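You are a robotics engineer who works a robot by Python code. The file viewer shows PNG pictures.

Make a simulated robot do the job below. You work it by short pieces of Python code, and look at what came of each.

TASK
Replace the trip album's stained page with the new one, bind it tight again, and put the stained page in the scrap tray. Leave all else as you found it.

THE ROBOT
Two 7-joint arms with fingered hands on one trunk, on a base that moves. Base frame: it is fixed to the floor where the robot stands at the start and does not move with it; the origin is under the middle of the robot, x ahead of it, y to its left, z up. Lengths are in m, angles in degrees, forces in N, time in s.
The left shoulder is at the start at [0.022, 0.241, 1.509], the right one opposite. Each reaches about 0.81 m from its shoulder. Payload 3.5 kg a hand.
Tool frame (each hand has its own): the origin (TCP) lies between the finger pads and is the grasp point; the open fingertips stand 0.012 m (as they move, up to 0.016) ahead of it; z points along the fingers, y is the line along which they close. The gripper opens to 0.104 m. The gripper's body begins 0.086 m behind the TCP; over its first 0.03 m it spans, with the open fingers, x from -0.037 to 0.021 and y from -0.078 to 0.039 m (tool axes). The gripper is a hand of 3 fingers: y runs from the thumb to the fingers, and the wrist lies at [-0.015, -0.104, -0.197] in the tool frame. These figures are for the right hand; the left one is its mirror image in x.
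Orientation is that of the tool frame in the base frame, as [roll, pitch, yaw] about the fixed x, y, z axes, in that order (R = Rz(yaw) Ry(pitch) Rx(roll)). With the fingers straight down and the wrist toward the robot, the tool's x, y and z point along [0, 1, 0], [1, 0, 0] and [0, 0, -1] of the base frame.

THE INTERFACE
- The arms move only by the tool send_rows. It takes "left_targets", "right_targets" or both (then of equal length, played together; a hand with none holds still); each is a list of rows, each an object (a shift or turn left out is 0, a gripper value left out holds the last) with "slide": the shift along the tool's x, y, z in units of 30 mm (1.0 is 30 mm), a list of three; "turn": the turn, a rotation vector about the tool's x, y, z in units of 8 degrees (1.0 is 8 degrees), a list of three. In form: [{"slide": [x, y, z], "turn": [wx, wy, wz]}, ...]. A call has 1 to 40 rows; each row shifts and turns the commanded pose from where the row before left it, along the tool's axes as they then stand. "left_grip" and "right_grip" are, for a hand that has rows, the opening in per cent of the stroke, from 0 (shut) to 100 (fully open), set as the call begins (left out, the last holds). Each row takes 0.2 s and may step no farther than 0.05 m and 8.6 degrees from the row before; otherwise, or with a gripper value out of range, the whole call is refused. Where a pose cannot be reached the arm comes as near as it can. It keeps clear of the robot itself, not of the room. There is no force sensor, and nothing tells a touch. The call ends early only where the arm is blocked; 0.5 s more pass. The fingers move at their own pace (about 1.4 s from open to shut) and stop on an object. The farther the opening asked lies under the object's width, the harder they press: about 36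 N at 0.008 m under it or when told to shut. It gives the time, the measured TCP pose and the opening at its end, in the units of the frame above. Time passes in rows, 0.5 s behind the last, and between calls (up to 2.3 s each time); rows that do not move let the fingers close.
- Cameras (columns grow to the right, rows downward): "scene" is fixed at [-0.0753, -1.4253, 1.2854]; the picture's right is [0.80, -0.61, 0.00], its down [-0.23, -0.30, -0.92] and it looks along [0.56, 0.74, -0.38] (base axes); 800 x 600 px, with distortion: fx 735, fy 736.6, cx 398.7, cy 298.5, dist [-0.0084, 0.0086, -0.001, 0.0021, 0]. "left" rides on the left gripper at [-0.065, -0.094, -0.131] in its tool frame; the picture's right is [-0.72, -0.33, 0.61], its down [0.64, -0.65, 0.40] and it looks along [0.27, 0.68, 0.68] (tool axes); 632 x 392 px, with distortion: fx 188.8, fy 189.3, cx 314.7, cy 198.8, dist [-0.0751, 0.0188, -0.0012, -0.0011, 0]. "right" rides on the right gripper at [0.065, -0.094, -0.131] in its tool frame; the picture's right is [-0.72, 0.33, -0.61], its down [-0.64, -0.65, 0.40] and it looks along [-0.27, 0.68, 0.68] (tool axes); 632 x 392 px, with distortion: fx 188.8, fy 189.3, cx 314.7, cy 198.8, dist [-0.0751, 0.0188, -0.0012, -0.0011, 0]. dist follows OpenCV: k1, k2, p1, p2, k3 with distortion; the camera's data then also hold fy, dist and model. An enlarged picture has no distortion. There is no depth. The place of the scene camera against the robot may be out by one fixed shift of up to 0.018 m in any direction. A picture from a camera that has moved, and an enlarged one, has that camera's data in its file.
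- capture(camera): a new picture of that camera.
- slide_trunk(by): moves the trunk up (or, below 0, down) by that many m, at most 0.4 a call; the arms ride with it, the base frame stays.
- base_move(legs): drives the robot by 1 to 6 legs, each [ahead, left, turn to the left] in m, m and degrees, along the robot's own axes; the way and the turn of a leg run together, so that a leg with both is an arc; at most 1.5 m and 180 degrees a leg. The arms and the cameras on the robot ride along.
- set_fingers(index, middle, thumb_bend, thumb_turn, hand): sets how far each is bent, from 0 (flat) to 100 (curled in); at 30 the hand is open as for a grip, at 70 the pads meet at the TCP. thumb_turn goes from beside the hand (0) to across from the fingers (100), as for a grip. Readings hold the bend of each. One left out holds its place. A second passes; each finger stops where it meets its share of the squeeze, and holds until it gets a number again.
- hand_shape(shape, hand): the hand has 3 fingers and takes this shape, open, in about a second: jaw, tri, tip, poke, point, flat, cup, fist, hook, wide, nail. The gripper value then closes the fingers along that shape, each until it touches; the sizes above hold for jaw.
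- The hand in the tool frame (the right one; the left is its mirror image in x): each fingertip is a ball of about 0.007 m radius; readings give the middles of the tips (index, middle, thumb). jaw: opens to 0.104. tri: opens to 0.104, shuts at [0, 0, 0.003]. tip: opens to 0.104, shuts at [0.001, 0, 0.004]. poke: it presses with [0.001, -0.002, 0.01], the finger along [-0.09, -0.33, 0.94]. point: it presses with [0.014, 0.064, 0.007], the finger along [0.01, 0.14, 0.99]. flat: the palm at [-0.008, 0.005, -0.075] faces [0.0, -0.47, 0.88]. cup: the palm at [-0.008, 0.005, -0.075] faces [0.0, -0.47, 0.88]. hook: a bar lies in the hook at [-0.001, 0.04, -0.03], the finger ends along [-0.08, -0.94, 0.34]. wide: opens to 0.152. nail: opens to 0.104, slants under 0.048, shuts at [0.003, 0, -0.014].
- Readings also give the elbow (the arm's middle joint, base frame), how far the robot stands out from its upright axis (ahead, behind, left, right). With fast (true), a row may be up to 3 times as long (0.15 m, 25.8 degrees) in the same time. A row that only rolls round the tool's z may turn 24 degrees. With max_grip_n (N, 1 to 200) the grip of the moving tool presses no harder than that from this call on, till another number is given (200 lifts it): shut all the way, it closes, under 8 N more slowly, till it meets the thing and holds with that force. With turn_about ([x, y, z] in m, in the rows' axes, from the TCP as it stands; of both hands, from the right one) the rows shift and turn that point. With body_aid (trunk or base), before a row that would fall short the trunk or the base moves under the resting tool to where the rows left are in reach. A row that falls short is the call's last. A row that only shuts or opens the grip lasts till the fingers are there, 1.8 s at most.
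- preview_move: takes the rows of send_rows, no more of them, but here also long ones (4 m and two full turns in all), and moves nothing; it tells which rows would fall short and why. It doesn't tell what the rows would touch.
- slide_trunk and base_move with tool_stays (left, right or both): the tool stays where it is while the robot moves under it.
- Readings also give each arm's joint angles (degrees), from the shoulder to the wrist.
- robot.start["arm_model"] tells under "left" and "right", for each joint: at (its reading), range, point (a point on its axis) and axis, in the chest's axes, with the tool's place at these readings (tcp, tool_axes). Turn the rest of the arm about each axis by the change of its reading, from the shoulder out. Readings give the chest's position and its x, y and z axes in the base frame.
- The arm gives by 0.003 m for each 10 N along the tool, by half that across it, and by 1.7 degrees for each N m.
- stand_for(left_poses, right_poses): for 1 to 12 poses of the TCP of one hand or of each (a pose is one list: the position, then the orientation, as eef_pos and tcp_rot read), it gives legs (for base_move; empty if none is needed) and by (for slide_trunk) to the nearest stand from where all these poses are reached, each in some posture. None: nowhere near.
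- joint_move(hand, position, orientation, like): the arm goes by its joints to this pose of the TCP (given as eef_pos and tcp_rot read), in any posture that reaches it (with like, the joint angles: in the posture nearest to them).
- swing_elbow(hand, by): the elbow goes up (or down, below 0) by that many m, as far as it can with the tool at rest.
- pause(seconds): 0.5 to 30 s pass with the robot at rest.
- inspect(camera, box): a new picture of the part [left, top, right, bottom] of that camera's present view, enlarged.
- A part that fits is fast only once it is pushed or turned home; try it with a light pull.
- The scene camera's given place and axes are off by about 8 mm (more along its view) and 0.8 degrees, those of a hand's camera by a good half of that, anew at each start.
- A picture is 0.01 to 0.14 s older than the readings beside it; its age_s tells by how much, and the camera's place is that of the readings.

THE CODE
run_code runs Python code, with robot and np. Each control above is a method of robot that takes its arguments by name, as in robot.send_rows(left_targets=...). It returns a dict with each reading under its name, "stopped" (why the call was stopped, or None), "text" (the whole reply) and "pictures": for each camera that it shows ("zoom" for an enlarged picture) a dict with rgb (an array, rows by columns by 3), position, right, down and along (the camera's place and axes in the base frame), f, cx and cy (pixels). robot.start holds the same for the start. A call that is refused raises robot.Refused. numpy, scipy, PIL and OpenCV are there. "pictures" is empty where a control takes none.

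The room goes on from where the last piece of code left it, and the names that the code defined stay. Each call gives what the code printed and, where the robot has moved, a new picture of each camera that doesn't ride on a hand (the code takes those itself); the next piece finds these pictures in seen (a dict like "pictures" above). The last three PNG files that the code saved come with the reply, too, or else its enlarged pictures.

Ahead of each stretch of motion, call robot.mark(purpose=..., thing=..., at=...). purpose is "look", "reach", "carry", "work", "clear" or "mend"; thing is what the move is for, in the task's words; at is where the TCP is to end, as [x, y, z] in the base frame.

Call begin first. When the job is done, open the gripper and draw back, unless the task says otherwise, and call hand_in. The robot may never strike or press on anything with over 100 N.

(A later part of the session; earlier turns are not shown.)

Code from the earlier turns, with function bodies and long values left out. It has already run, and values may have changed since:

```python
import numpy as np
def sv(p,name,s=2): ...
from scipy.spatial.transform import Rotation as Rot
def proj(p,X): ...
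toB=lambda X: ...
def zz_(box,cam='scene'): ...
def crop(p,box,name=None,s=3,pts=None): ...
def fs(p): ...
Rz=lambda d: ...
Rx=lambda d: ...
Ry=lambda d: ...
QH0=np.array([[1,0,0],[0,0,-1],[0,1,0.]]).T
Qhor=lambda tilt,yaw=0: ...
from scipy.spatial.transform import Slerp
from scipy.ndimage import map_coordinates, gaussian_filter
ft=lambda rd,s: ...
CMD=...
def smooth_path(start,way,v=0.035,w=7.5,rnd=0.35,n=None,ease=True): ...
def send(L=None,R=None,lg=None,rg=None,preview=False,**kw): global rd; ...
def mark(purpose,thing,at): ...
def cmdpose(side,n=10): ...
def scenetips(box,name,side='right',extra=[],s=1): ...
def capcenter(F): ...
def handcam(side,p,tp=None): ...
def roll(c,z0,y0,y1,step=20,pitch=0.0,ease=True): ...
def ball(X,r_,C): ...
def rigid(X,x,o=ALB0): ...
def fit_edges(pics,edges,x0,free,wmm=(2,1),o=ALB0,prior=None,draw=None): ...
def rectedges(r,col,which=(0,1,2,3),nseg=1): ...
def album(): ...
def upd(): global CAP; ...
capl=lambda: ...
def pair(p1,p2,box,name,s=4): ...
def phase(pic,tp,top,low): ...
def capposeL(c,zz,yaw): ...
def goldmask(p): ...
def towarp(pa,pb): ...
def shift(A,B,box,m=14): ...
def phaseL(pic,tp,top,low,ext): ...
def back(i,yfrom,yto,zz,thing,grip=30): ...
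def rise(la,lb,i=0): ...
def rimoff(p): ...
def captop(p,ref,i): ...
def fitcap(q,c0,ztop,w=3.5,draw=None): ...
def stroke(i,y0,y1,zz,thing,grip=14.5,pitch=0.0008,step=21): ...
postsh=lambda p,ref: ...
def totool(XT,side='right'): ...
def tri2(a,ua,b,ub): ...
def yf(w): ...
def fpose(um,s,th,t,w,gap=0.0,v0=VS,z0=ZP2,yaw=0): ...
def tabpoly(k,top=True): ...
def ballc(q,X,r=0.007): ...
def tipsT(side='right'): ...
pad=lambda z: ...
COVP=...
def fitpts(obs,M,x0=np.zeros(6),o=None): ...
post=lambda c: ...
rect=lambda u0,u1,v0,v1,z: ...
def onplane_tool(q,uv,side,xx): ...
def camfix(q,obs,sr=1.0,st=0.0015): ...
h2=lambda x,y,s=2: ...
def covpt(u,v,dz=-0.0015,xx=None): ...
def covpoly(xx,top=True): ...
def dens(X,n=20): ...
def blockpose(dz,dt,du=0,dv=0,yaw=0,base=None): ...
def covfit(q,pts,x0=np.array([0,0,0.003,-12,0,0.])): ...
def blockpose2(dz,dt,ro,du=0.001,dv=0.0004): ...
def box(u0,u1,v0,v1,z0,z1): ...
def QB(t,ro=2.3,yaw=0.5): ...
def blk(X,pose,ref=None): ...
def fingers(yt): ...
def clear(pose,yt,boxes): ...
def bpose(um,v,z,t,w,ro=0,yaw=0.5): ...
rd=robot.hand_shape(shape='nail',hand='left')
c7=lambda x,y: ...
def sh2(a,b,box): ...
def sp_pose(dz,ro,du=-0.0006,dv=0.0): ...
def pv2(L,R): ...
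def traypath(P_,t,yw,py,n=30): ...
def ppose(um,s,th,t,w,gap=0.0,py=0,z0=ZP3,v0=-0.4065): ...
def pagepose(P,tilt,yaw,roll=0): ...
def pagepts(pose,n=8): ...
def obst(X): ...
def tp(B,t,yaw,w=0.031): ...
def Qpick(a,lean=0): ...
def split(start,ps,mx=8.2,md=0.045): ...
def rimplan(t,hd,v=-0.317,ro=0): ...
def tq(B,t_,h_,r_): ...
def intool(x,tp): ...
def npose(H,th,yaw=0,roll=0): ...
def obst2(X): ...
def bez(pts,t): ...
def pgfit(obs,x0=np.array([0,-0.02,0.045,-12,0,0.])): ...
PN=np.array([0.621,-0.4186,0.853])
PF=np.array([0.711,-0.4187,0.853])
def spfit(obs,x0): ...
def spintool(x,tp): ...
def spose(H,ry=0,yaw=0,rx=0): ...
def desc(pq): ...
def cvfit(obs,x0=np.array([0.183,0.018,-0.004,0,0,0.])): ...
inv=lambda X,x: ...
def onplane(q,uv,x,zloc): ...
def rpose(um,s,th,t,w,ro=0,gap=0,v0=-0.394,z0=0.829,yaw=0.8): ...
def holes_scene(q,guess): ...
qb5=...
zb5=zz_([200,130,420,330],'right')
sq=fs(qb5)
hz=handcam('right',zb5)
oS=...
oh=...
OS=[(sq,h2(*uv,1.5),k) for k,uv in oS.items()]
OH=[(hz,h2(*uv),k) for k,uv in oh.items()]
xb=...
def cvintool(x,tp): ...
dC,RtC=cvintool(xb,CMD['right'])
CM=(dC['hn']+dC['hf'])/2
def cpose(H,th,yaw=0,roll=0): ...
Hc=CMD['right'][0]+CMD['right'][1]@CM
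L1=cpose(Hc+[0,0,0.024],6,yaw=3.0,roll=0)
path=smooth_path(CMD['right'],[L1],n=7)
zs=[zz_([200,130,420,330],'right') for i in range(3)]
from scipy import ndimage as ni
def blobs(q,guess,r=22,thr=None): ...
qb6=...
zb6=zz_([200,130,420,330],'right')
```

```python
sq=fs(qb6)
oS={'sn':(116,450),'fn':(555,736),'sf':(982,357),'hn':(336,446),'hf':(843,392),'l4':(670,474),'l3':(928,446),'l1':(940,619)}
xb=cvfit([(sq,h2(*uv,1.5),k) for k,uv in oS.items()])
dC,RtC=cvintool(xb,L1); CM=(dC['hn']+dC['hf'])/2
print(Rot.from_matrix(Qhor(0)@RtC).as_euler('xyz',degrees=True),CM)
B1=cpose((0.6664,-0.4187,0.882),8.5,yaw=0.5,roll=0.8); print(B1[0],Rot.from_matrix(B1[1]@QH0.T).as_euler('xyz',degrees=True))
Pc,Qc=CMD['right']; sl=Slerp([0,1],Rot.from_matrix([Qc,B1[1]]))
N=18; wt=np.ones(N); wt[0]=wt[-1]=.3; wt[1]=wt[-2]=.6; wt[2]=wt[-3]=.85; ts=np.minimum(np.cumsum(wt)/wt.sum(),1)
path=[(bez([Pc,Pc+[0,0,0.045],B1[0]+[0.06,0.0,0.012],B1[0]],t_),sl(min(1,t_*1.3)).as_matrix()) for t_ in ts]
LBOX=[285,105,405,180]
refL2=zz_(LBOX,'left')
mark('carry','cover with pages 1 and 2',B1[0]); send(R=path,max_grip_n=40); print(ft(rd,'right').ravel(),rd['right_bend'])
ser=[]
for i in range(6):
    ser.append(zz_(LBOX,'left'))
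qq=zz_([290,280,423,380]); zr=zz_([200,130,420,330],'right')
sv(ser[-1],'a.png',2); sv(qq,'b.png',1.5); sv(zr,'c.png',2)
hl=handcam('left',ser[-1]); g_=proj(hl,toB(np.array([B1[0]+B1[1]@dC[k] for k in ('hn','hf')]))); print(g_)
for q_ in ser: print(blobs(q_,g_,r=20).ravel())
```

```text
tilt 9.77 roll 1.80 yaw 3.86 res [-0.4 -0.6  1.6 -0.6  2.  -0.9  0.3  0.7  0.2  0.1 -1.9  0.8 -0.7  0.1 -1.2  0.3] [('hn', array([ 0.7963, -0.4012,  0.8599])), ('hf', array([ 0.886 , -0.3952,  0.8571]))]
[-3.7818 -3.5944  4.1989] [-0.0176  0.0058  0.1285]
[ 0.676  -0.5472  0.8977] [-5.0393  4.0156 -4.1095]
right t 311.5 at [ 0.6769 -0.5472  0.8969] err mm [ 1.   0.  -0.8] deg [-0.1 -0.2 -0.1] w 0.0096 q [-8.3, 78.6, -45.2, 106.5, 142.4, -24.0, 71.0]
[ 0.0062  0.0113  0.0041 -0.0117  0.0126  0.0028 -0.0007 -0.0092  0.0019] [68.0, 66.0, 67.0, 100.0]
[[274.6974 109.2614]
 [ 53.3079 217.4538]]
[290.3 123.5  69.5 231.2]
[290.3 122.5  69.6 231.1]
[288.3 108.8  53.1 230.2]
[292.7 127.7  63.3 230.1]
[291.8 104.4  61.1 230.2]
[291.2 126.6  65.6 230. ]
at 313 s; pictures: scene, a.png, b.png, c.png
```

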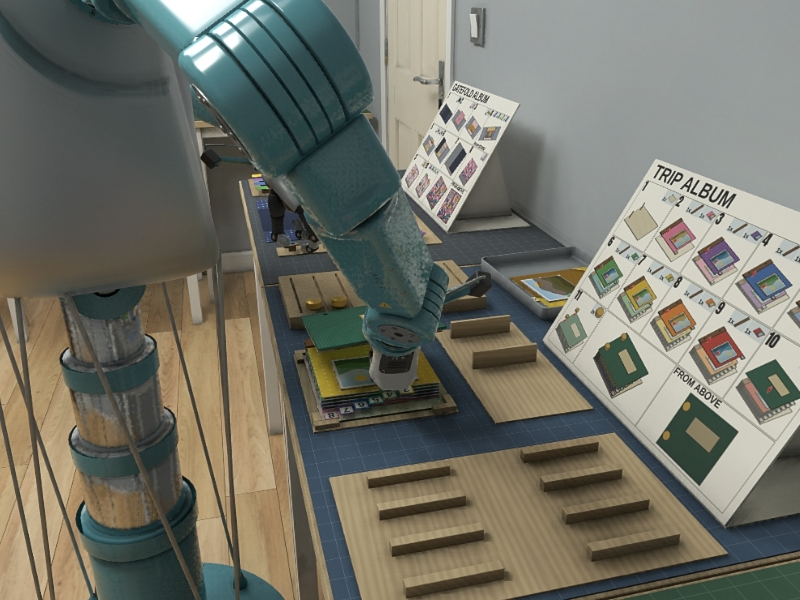

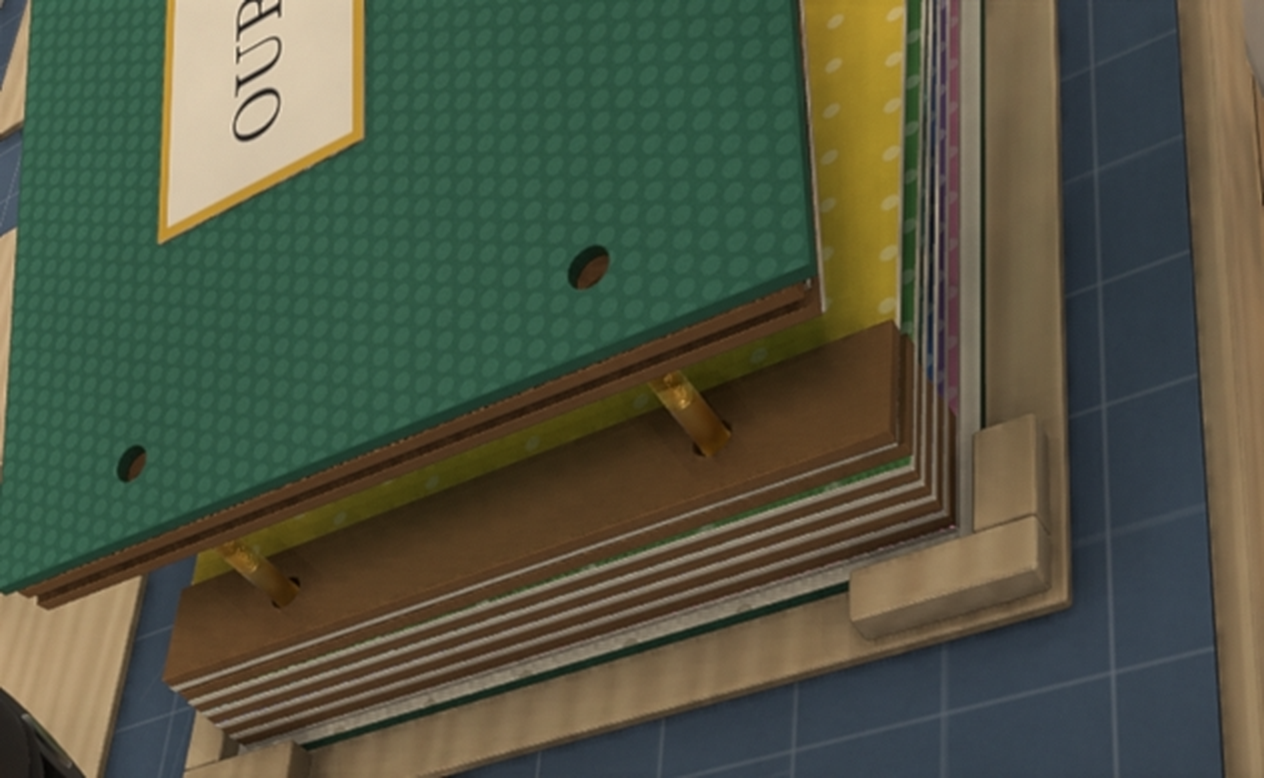

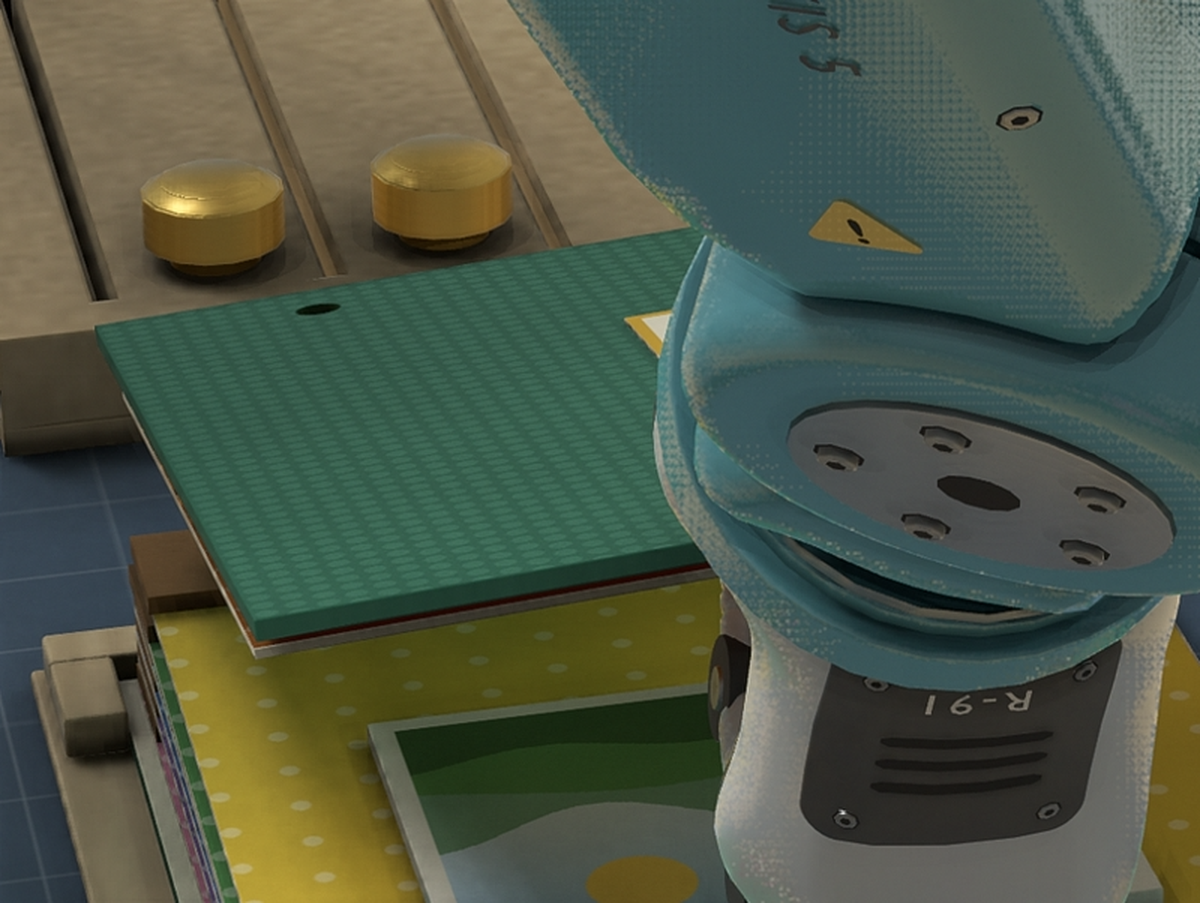

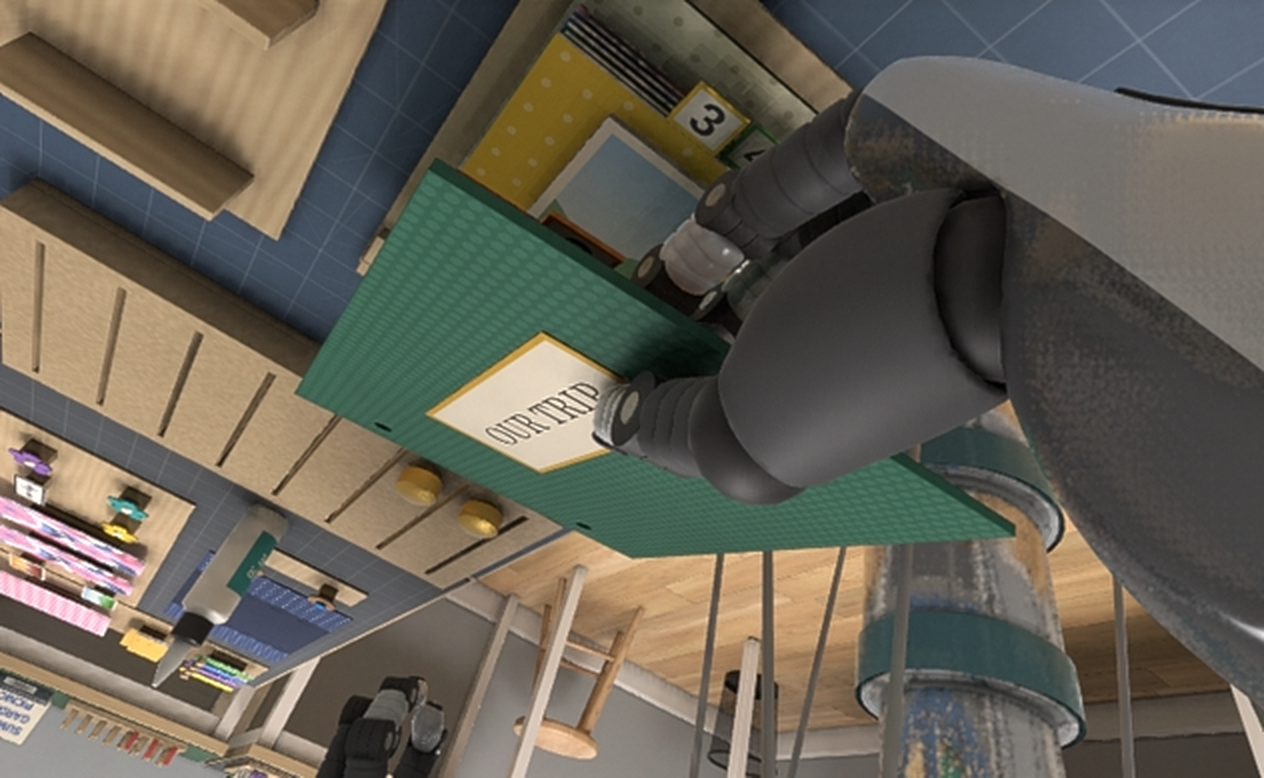

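```python
mark('mend','cover with pages 1 and 2',CMD['right'][0])
r_=robot.set_fingers(index=68.5,middle=68.5,thumb_bend=68.5,hand='right'); rd=r_
print(r_['clock'],ft(r_,'right').ravel(),r_['right_bend'],r_['right_width'])
ser=[zz_(LBOX,'left') for i in range(5)]
for q_ in ser[1:]: print(sh2(ser[0],q_,[275,110,315,150]),sh2(ser[0],q_,[50,212,86,246]))
sv(ser[-1],'a.png',2); crop(ser[-1],(320,90,450,200),'b.png',s=8); crop(ser[-1],(0,230,130,330),'c.png',s=8)
```

```text
314.2 [ 0.0109  0.0161  0.0045 -0.0118  0.0179  0.0034  0.     -0.0058  0.0014] [62.0, 62.0, 67.0, 100.0] 0.0092
[  4.42 -13.     0.82] [  0.11 -12.25   0.53]
[ -6.79 -14.     0.82] [ -4.34 -11.96   0.52]
[ -6.8  -14.     0.82] [-12.21 -14.     0.53]
[ -6.78 -14.     0.82] [-12.26 -14.     0.52]
at 315 s; pictures: scene, a.png, b.png, c.png
```

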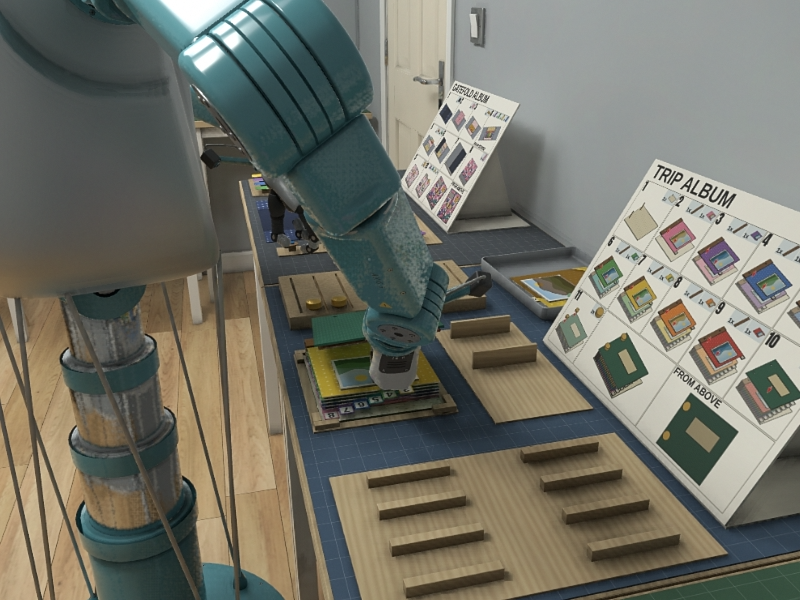

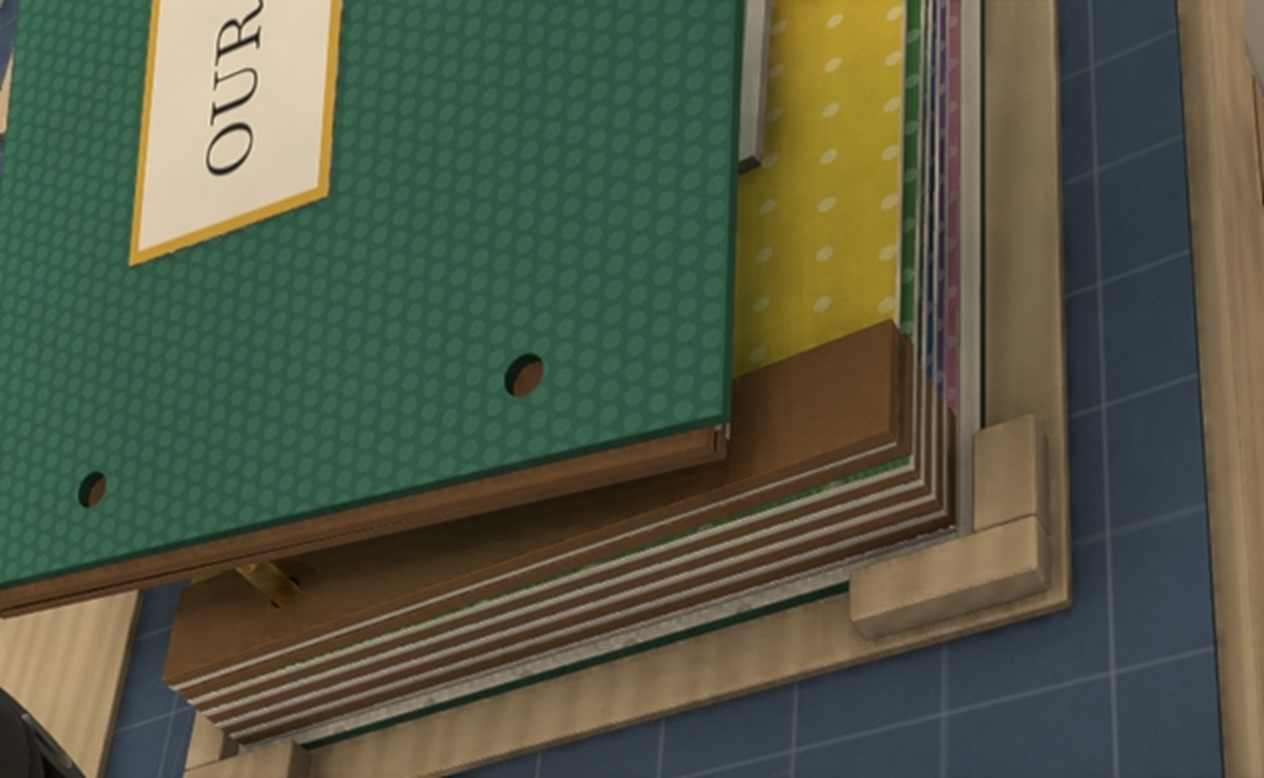

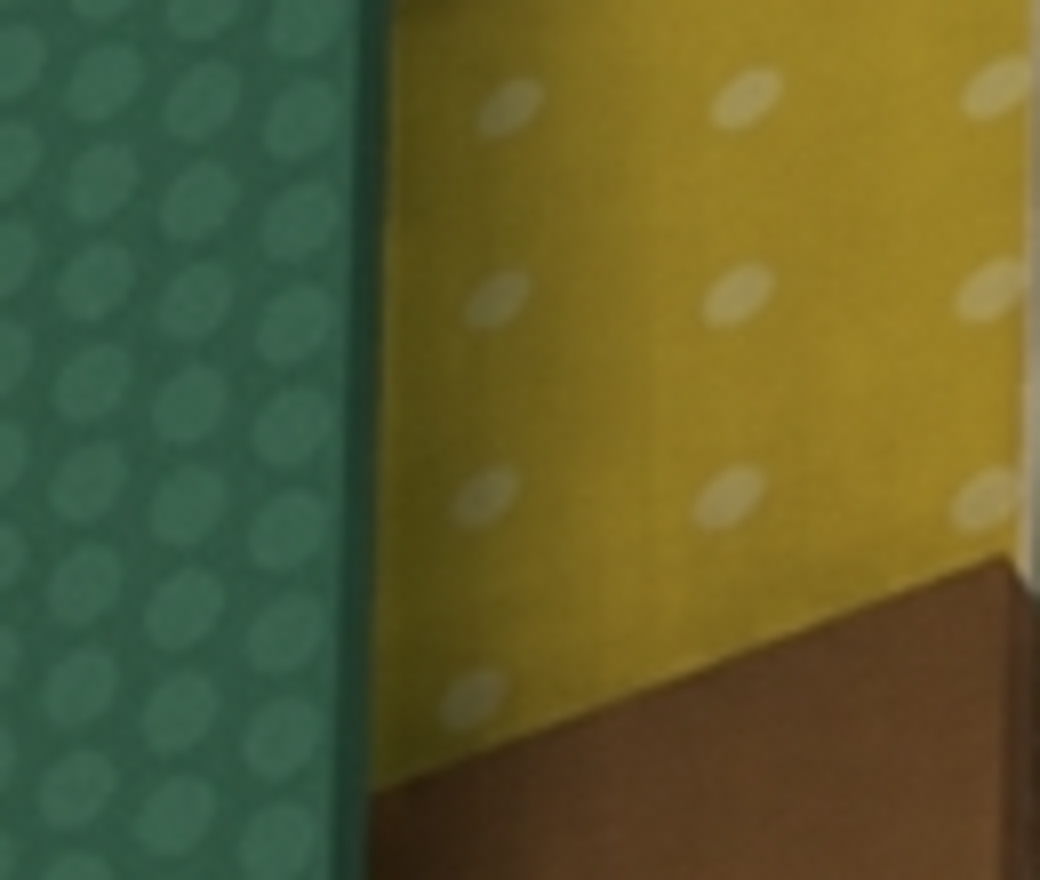

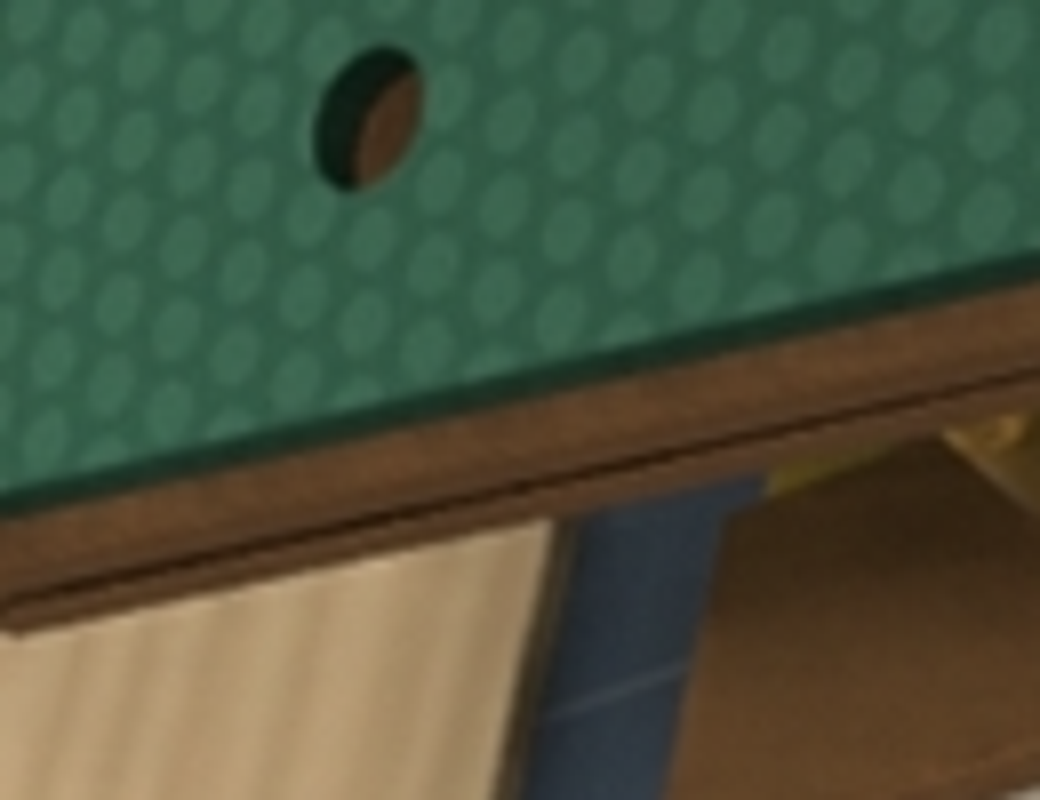

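```python
zl=zz_([270,90,400,190],'left'); qq=zz_([290,290,423,390]); zr=zz_([200,130,420,330],'right')
sv(zl,'a.png',2); sv(qq,'b.png',1.5); sv(zr,'c.png',2)
```

```text
at 315 s; pictures: a.png, b.png, c.png
```

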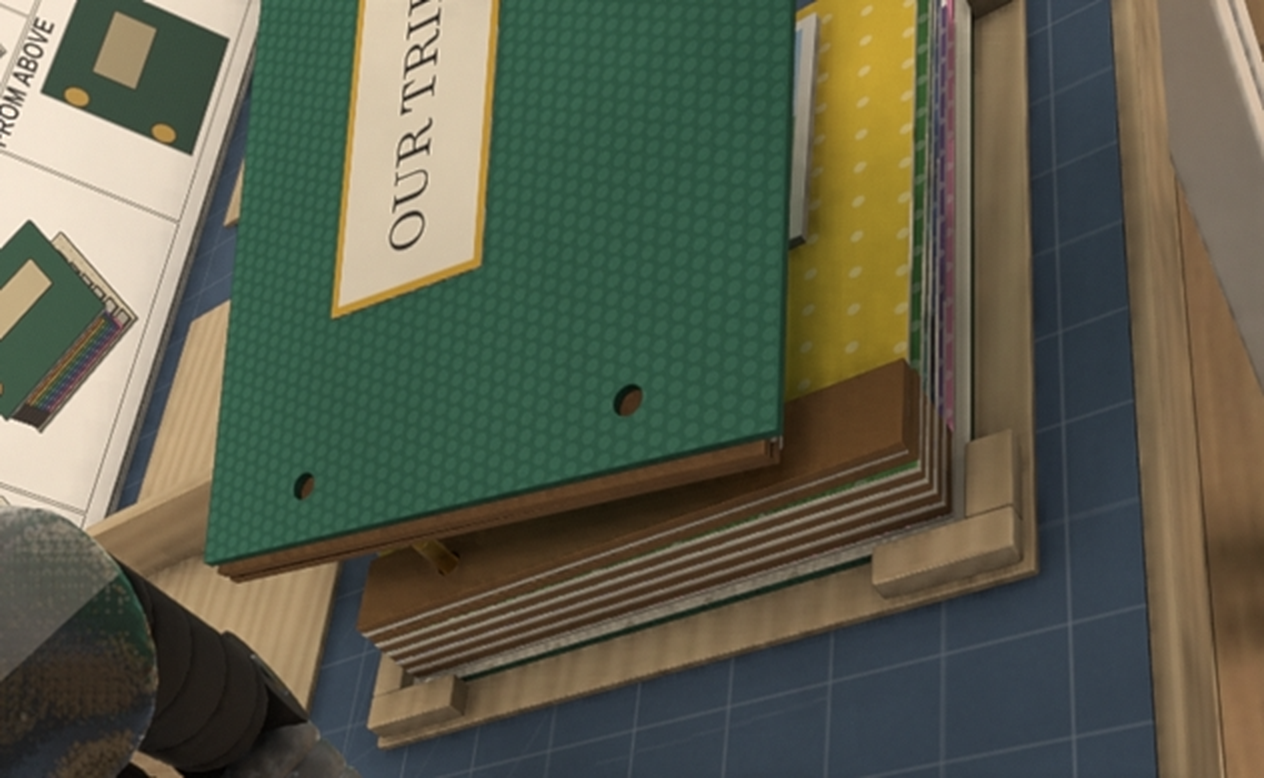

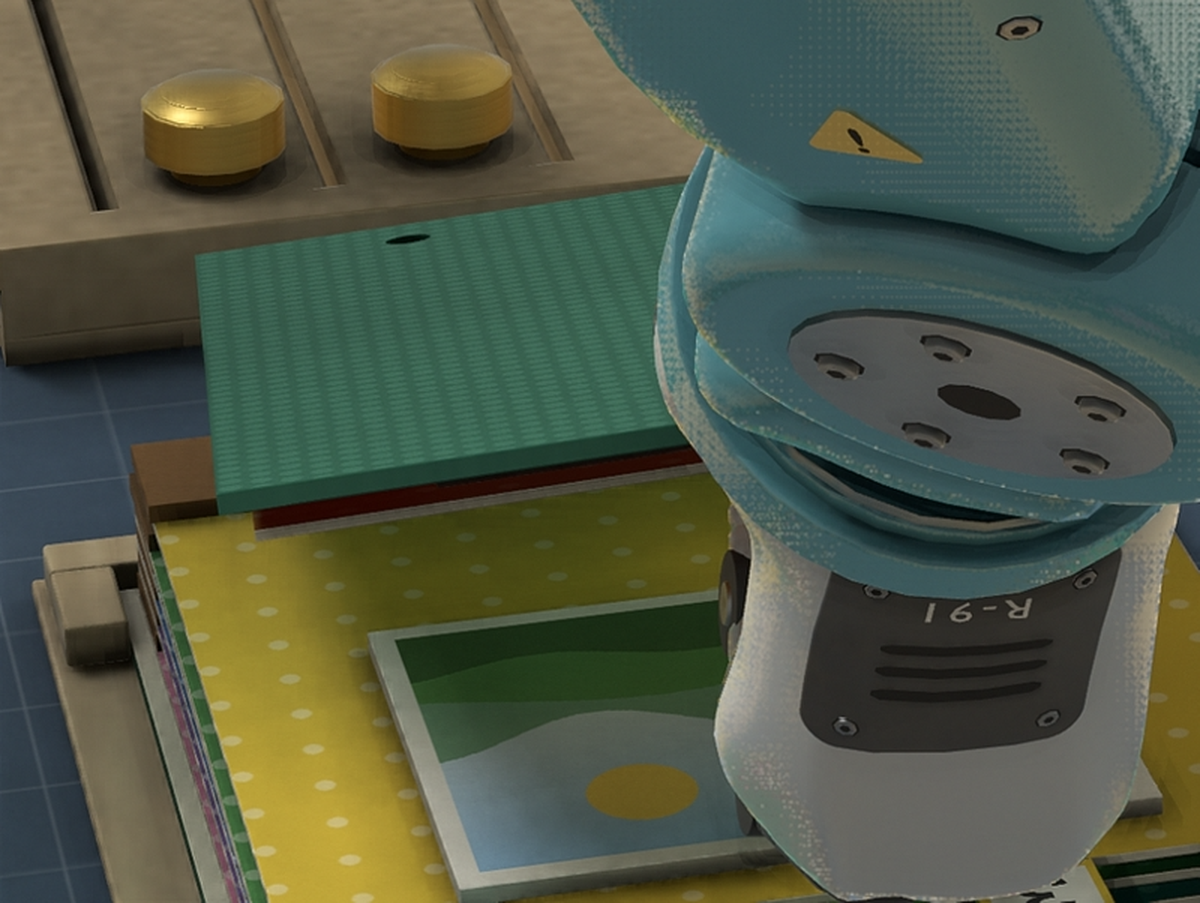

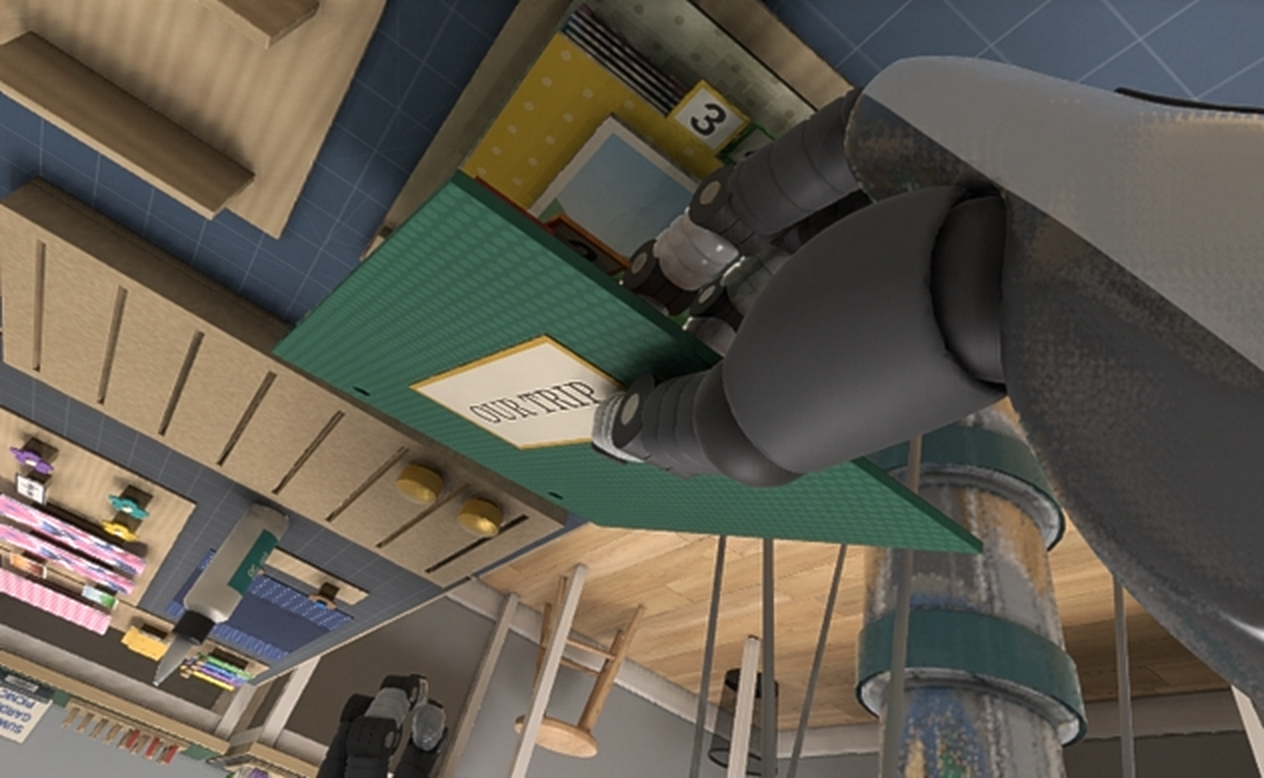

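```python
hr=handcam('left',refL2); sv(refL2,'c.png',2)
z1=zz_([345,125,385,165],'left'); z2=zz_([285,140,325,180],'left')
crop(z1,(200,60,460,330),'a.png',s=4); crop(z2,(160,60,460,330),'b.png',s=4)
print(z1['rgb'].shape,z1['f'])
```

```text
(389, 632, 3) 1782.3
at 315 s; pictures: c.png, a.png, b.png
```

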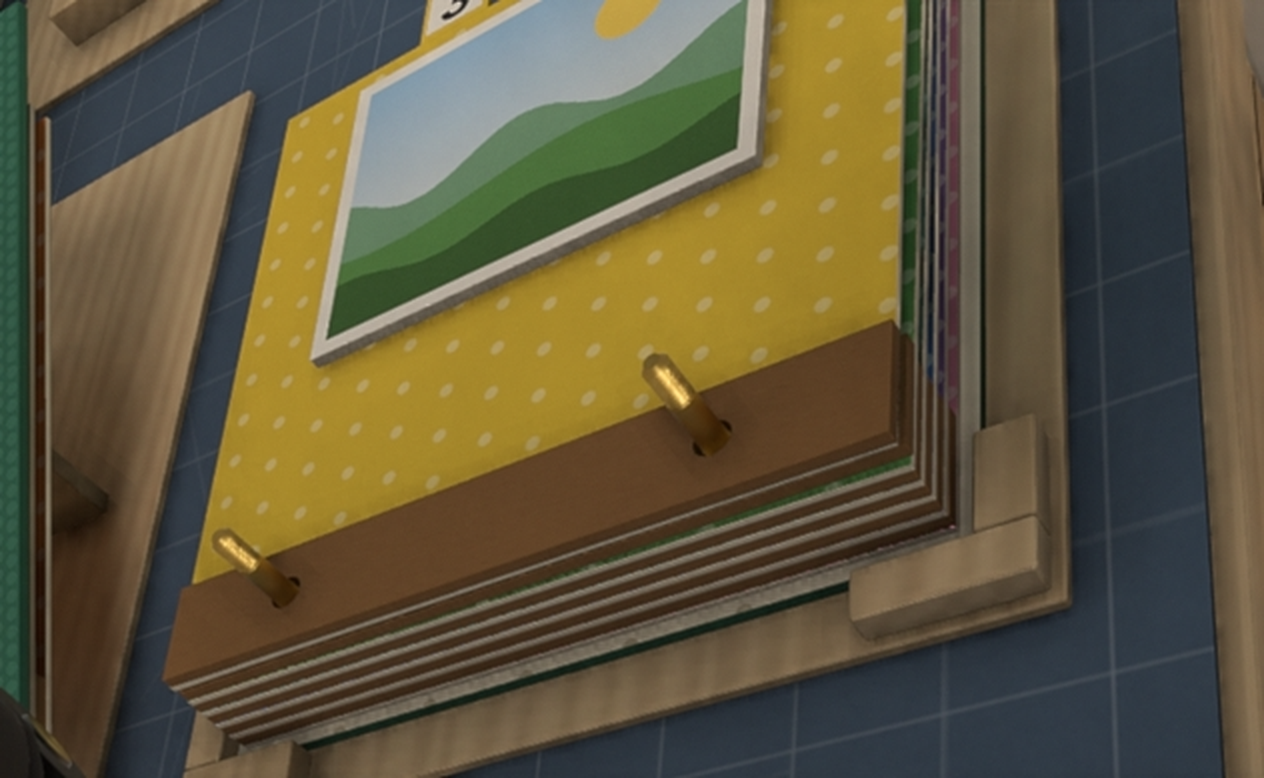

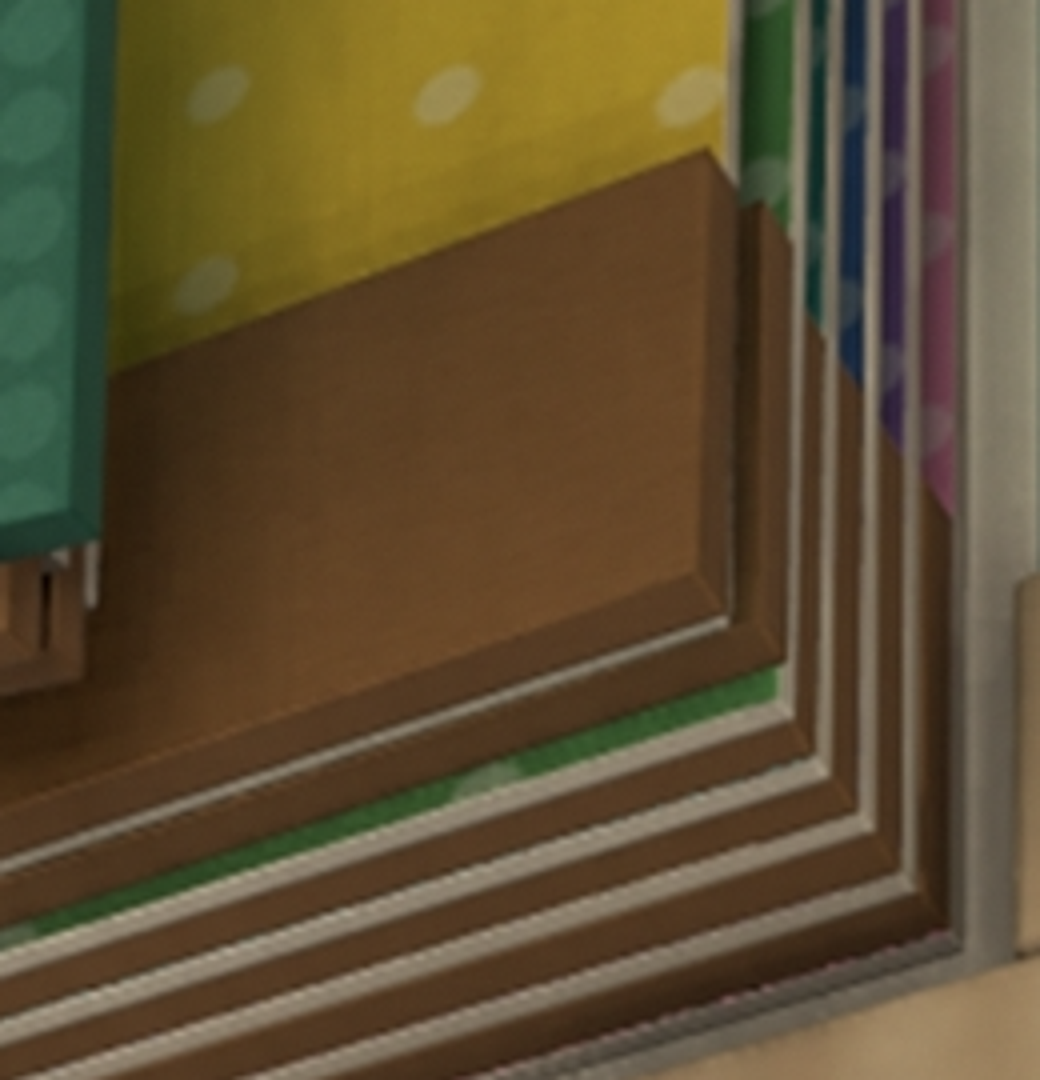

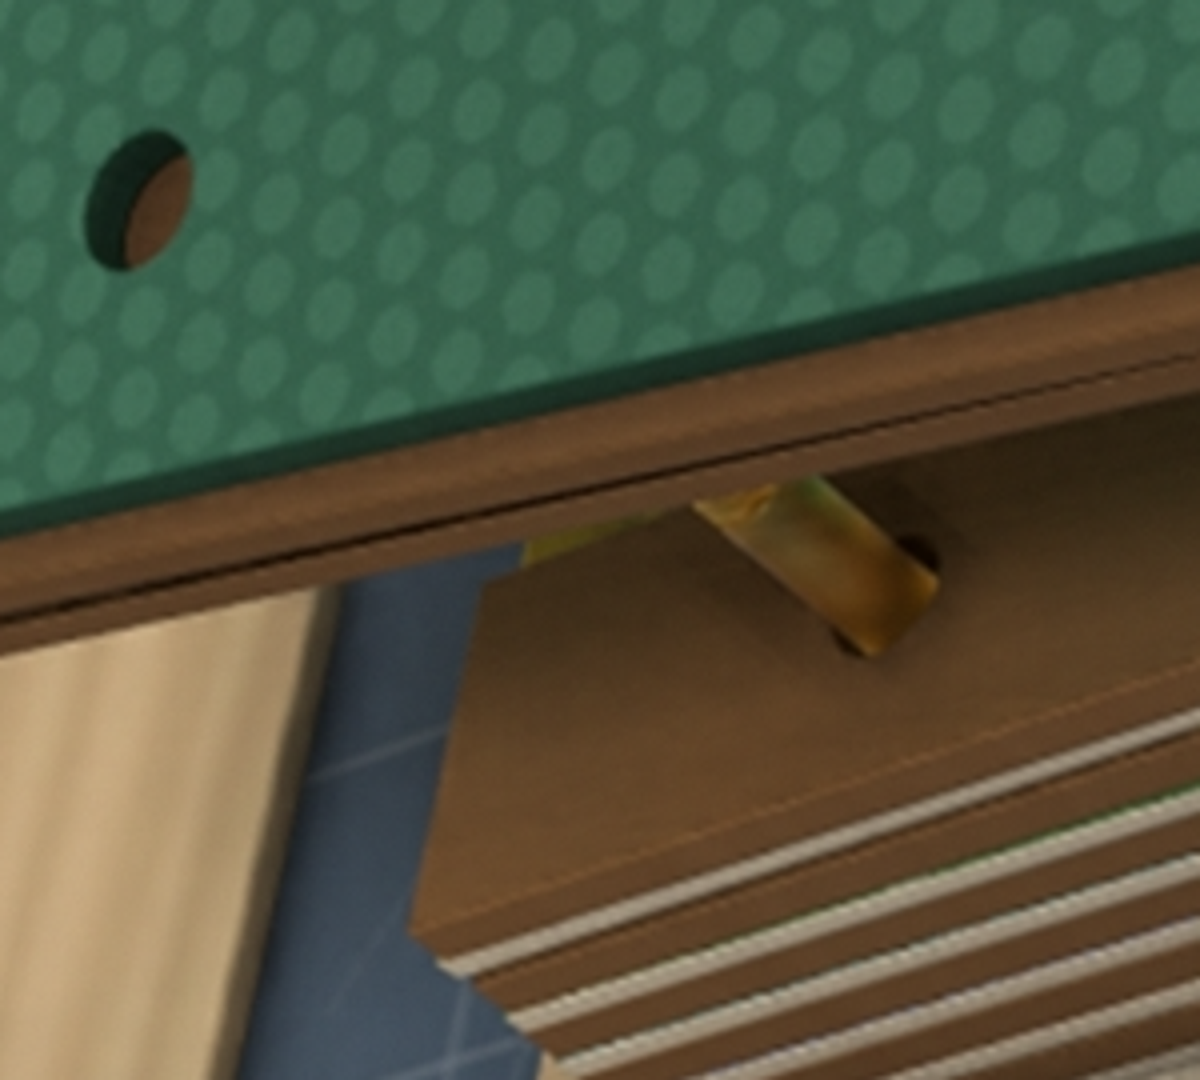

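```python
obsL=[(hr,h2(655,361),PN+[0.0004,0,0]),(hr,h2(221,537),PF+[0.0004,0,0]),(hr,h2(712,438),np.array([0.6214,-0.4187,0.8323])),(hr,h2(286,591),np.array([0.7114,-0.4187,0.8323])),(hr,h2(289,122),np.array([0.7425,-0.565,0.8292]))]
FL=camfix(hr,obsL)
hl=FL(handcam('left',zl)); sq=fs(qq); hz=handcam('right',zr)
oL={'hn':(627,400),'hf':(304,487),'sn':(777,431),'sf':(204,558),'l4':(481,265),'l3':(332,317)}
oS={'sn':(195,255),'hn':(408,239),'fn':(217,495)}
oh={'ff':(456,176),'sf':(272,353),'sn':(594,525),'fn':(982,553),'hf':(362,390),'hn':(556,495),'l2':(545,336),'l4':(522,448),'l3':(410,386)}
OL=[(hl,h2(*uv),k) for k,uv in oL.items()];OS=[(sq,h2(*uv,1.5),k) for k,uv in oS.items()]; OH=[(hz,h2(*uv),k) for k,uv in oh.items()]
x0=np.array([0.01,0,0.02,-14,0,-7.])
for o_ in (OH,OL+OS,OL+OS+OH): xb=cvfit(o_,x0)
z1=zz_([335,135,375,160],'left'); z2=zz_([268,150,308,175],'left')
sv(z1,'a.png',2); sv(z2,'b.png',2)
for nm,X in [('post n',PN),('post f',PF),('TCP',CMD['right'][0])]+[(n_,CMD['right'][0]+CMD['right'][1]@f_) for n_,f_ in zip('imt',ft(rd,'right'))]: print(nm,inv(X,xb).round(4))
```

```text
camfix [-0.0013  0.0008  0.0016 -0.0349 -0.047   0.0384] [-1.3 -0.5 -1.8 -2.   2.1  0.7  1.2  1.5 -0.3  0.4]
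tilt 14.41 roll -4.32 yaw -5.18 res [ 0.   1.6 -0.6 -0.8  2.1  1.1 -0.1  0.  -0.   0.4 -0.4  0.4  0.5 -2.  -0.6 -0.2 -0.8 -0.8] [('hn', array([ 0.634 , -0.4127,  0.8651])), ('hf', array([ 0.7233, -0.4208,  0.8719]))]
tilt 14.49 roll -4.73 yaw -5.03 res [ 0.8 -0.8 -0.4 -1.8  0.4 -1.5 -0.8  1.3  0.3  1.6 -0.5  1.8  0.3  0.1  0.7  0.  -0.7 -0.1] [('hn', array([ 0.6362, -0.4131,  0.8651])), ('hf', array([ 0.7256, -0.421 ,  0.8725]))]
tilt 14.47 roll -4.62 yaw -5.25 res [ 1.4 -1.5  0.4 -2.8  0.9 -2.1  0.1  0.2  1.2  0.7  0.5  0.7 -0.8 -0.2 -0.5  0.2 -5.1  0.  -4.  -0.8 -3.3 -2.   0.7 -0.2 -1.1 -1.5 -2.4 -0.7 -1.9
 -0.9 -2.1 -3.5 -2.5 -1.4 -3.2 -2. ] [('hn', array([ 0.6359, -0.4133,  0.8652])), ('hf', array([ 0.7252, -0.4216,  0.8724]))]
post n [ 0.6067 -0.4207  0.8316]
post f [ 0.696  -0.411   0.8267]
TCP [ 0.6766 -0.5496  0.8389]
i [ 0.6849 -0.5419  0.8224]
m [ 0.6622 -0.544   0.8236]
t [ 0.6774 -0.5491  0.8448]
at 315 s; pictures: a.png, b.png
```

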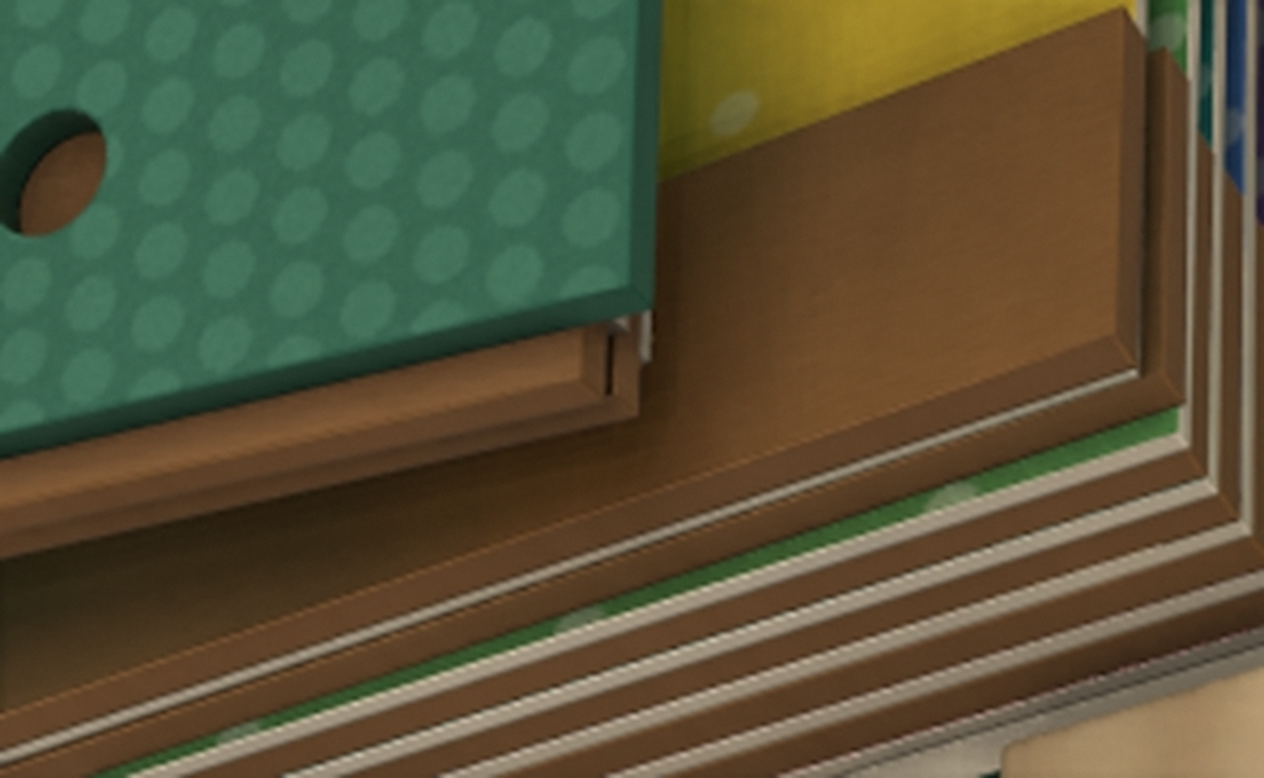

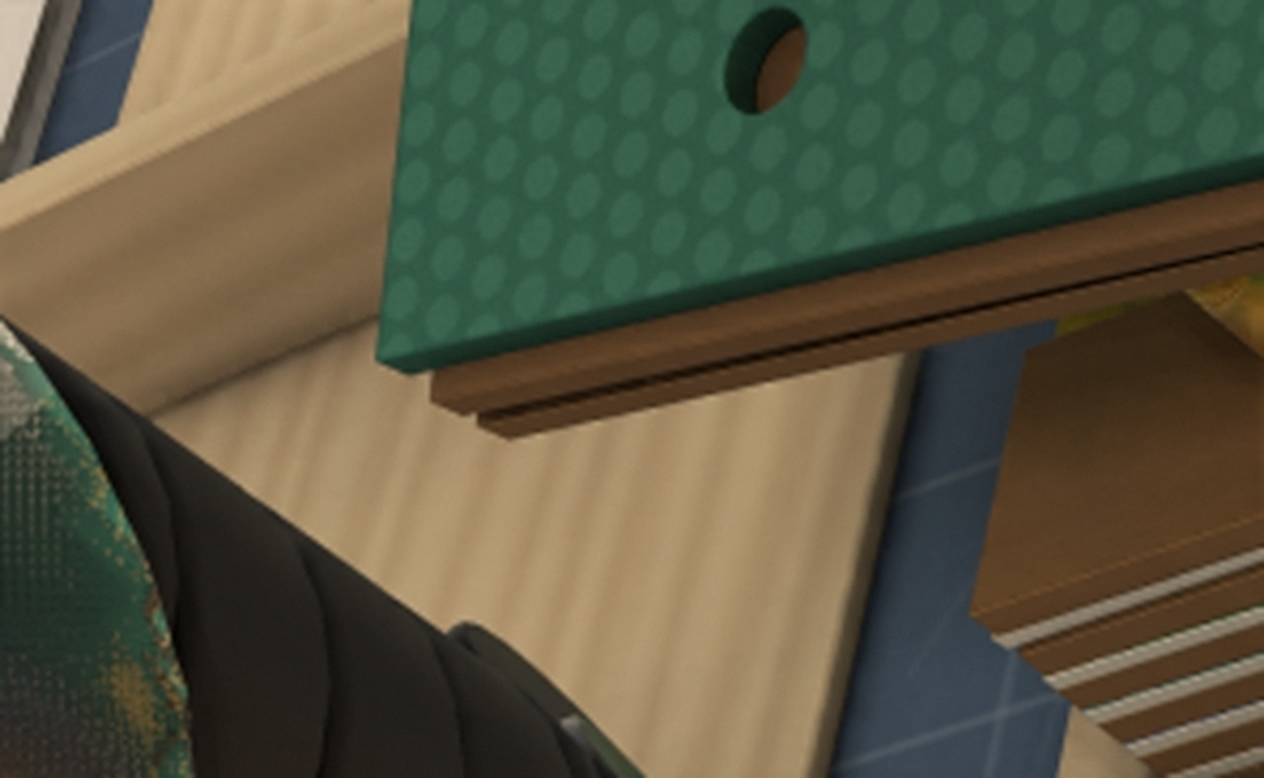

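```python
xb=cvfit(OL+OS,x0); h1=FL(handcam('left',z1)); h2_=FL(handcam('left',z2))
for q_,L_ in [(h1,[('cov top',(631,286),0.8439),('cov bot',(652,309),0.8411),('s1 top',(582,378),0.8411),('s1 bot',(607,396),0.838),('p1 bot',(627,331),0.83675),('s2 bot',(638,415),0.8336),('p2 bot',(650,361),0.8323)]),(h2_,[('cov top',(377,360),0.8439),('cov bot',(412,374),0.8411),('s1 top',(431,401),0.8411),('s1 bot',(465,415),0.838),('s2 top',(477,425),0.83675),('s2 bot',(510,439),0.8336)])]:
    for nm,uv,z_ in L_: print(nm,onplane(q_,h2(*uv),xb,z_).round(4))
print('p1 fn',onplane(sq,h2(253,513,1.5),xb,0.838).round(4),'p1 fn corner',onplane(sq,h2(256,531,1.5),xb,0.838).round(4))
crop(qq,(130,310,230,380),'a.png',s=10); crop(zr,(215,70,380,200),'b.png',s=7)
```

```text
tilt 14.49 roll -4.73 yaw -5.03 res [ 0.8 -0.8 -0.4 -1.8  0.4 -1.5 -0.8  1.3  0.3  1.6 -0.5  1.8  0.3  0.1  0.7  0.  -0.7 -0.1] [('hn', array([ 0.6362, -0.4131,  0.8651])), ('hf', array([ 0.7256, -0.421 ,  0.8725]))]
cov top [ 0.589  -0.4026  0.8439]
cov bot [ 0.5892 -0.4026  0.8411]
s1 top [ 0.5928 -0.3998  0.8411]
s1 bot [ 0.5929 -0.4002  0.838 ]
p1 bot [ 0.5925 -0.4041  0.8368]
s2 bot [ 0.5932 -0.401   0.8336]
p2 bot [ 0.5932 -0.4045  0.8323]
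cov top [ 0.7442 -0.402   0.8439]
cov bot [ 0.7439 -0.402   0.8411]
s1 top [ 0.7419 -0.3998  0.8411]
s1 bot [ 0.7419 -0.3999  0.838 ]
s2 top [ 0.742  -0.3996  0.8368]
s2 bot [ 0.7422 -0.3997  0.8336]
p1 fn [ 0.5933 -0.572   0.838 ] p1 fn corner [ 0.5934 -0.5833  0.838 ]
at 315 s; pictures: a.png, b.png
```

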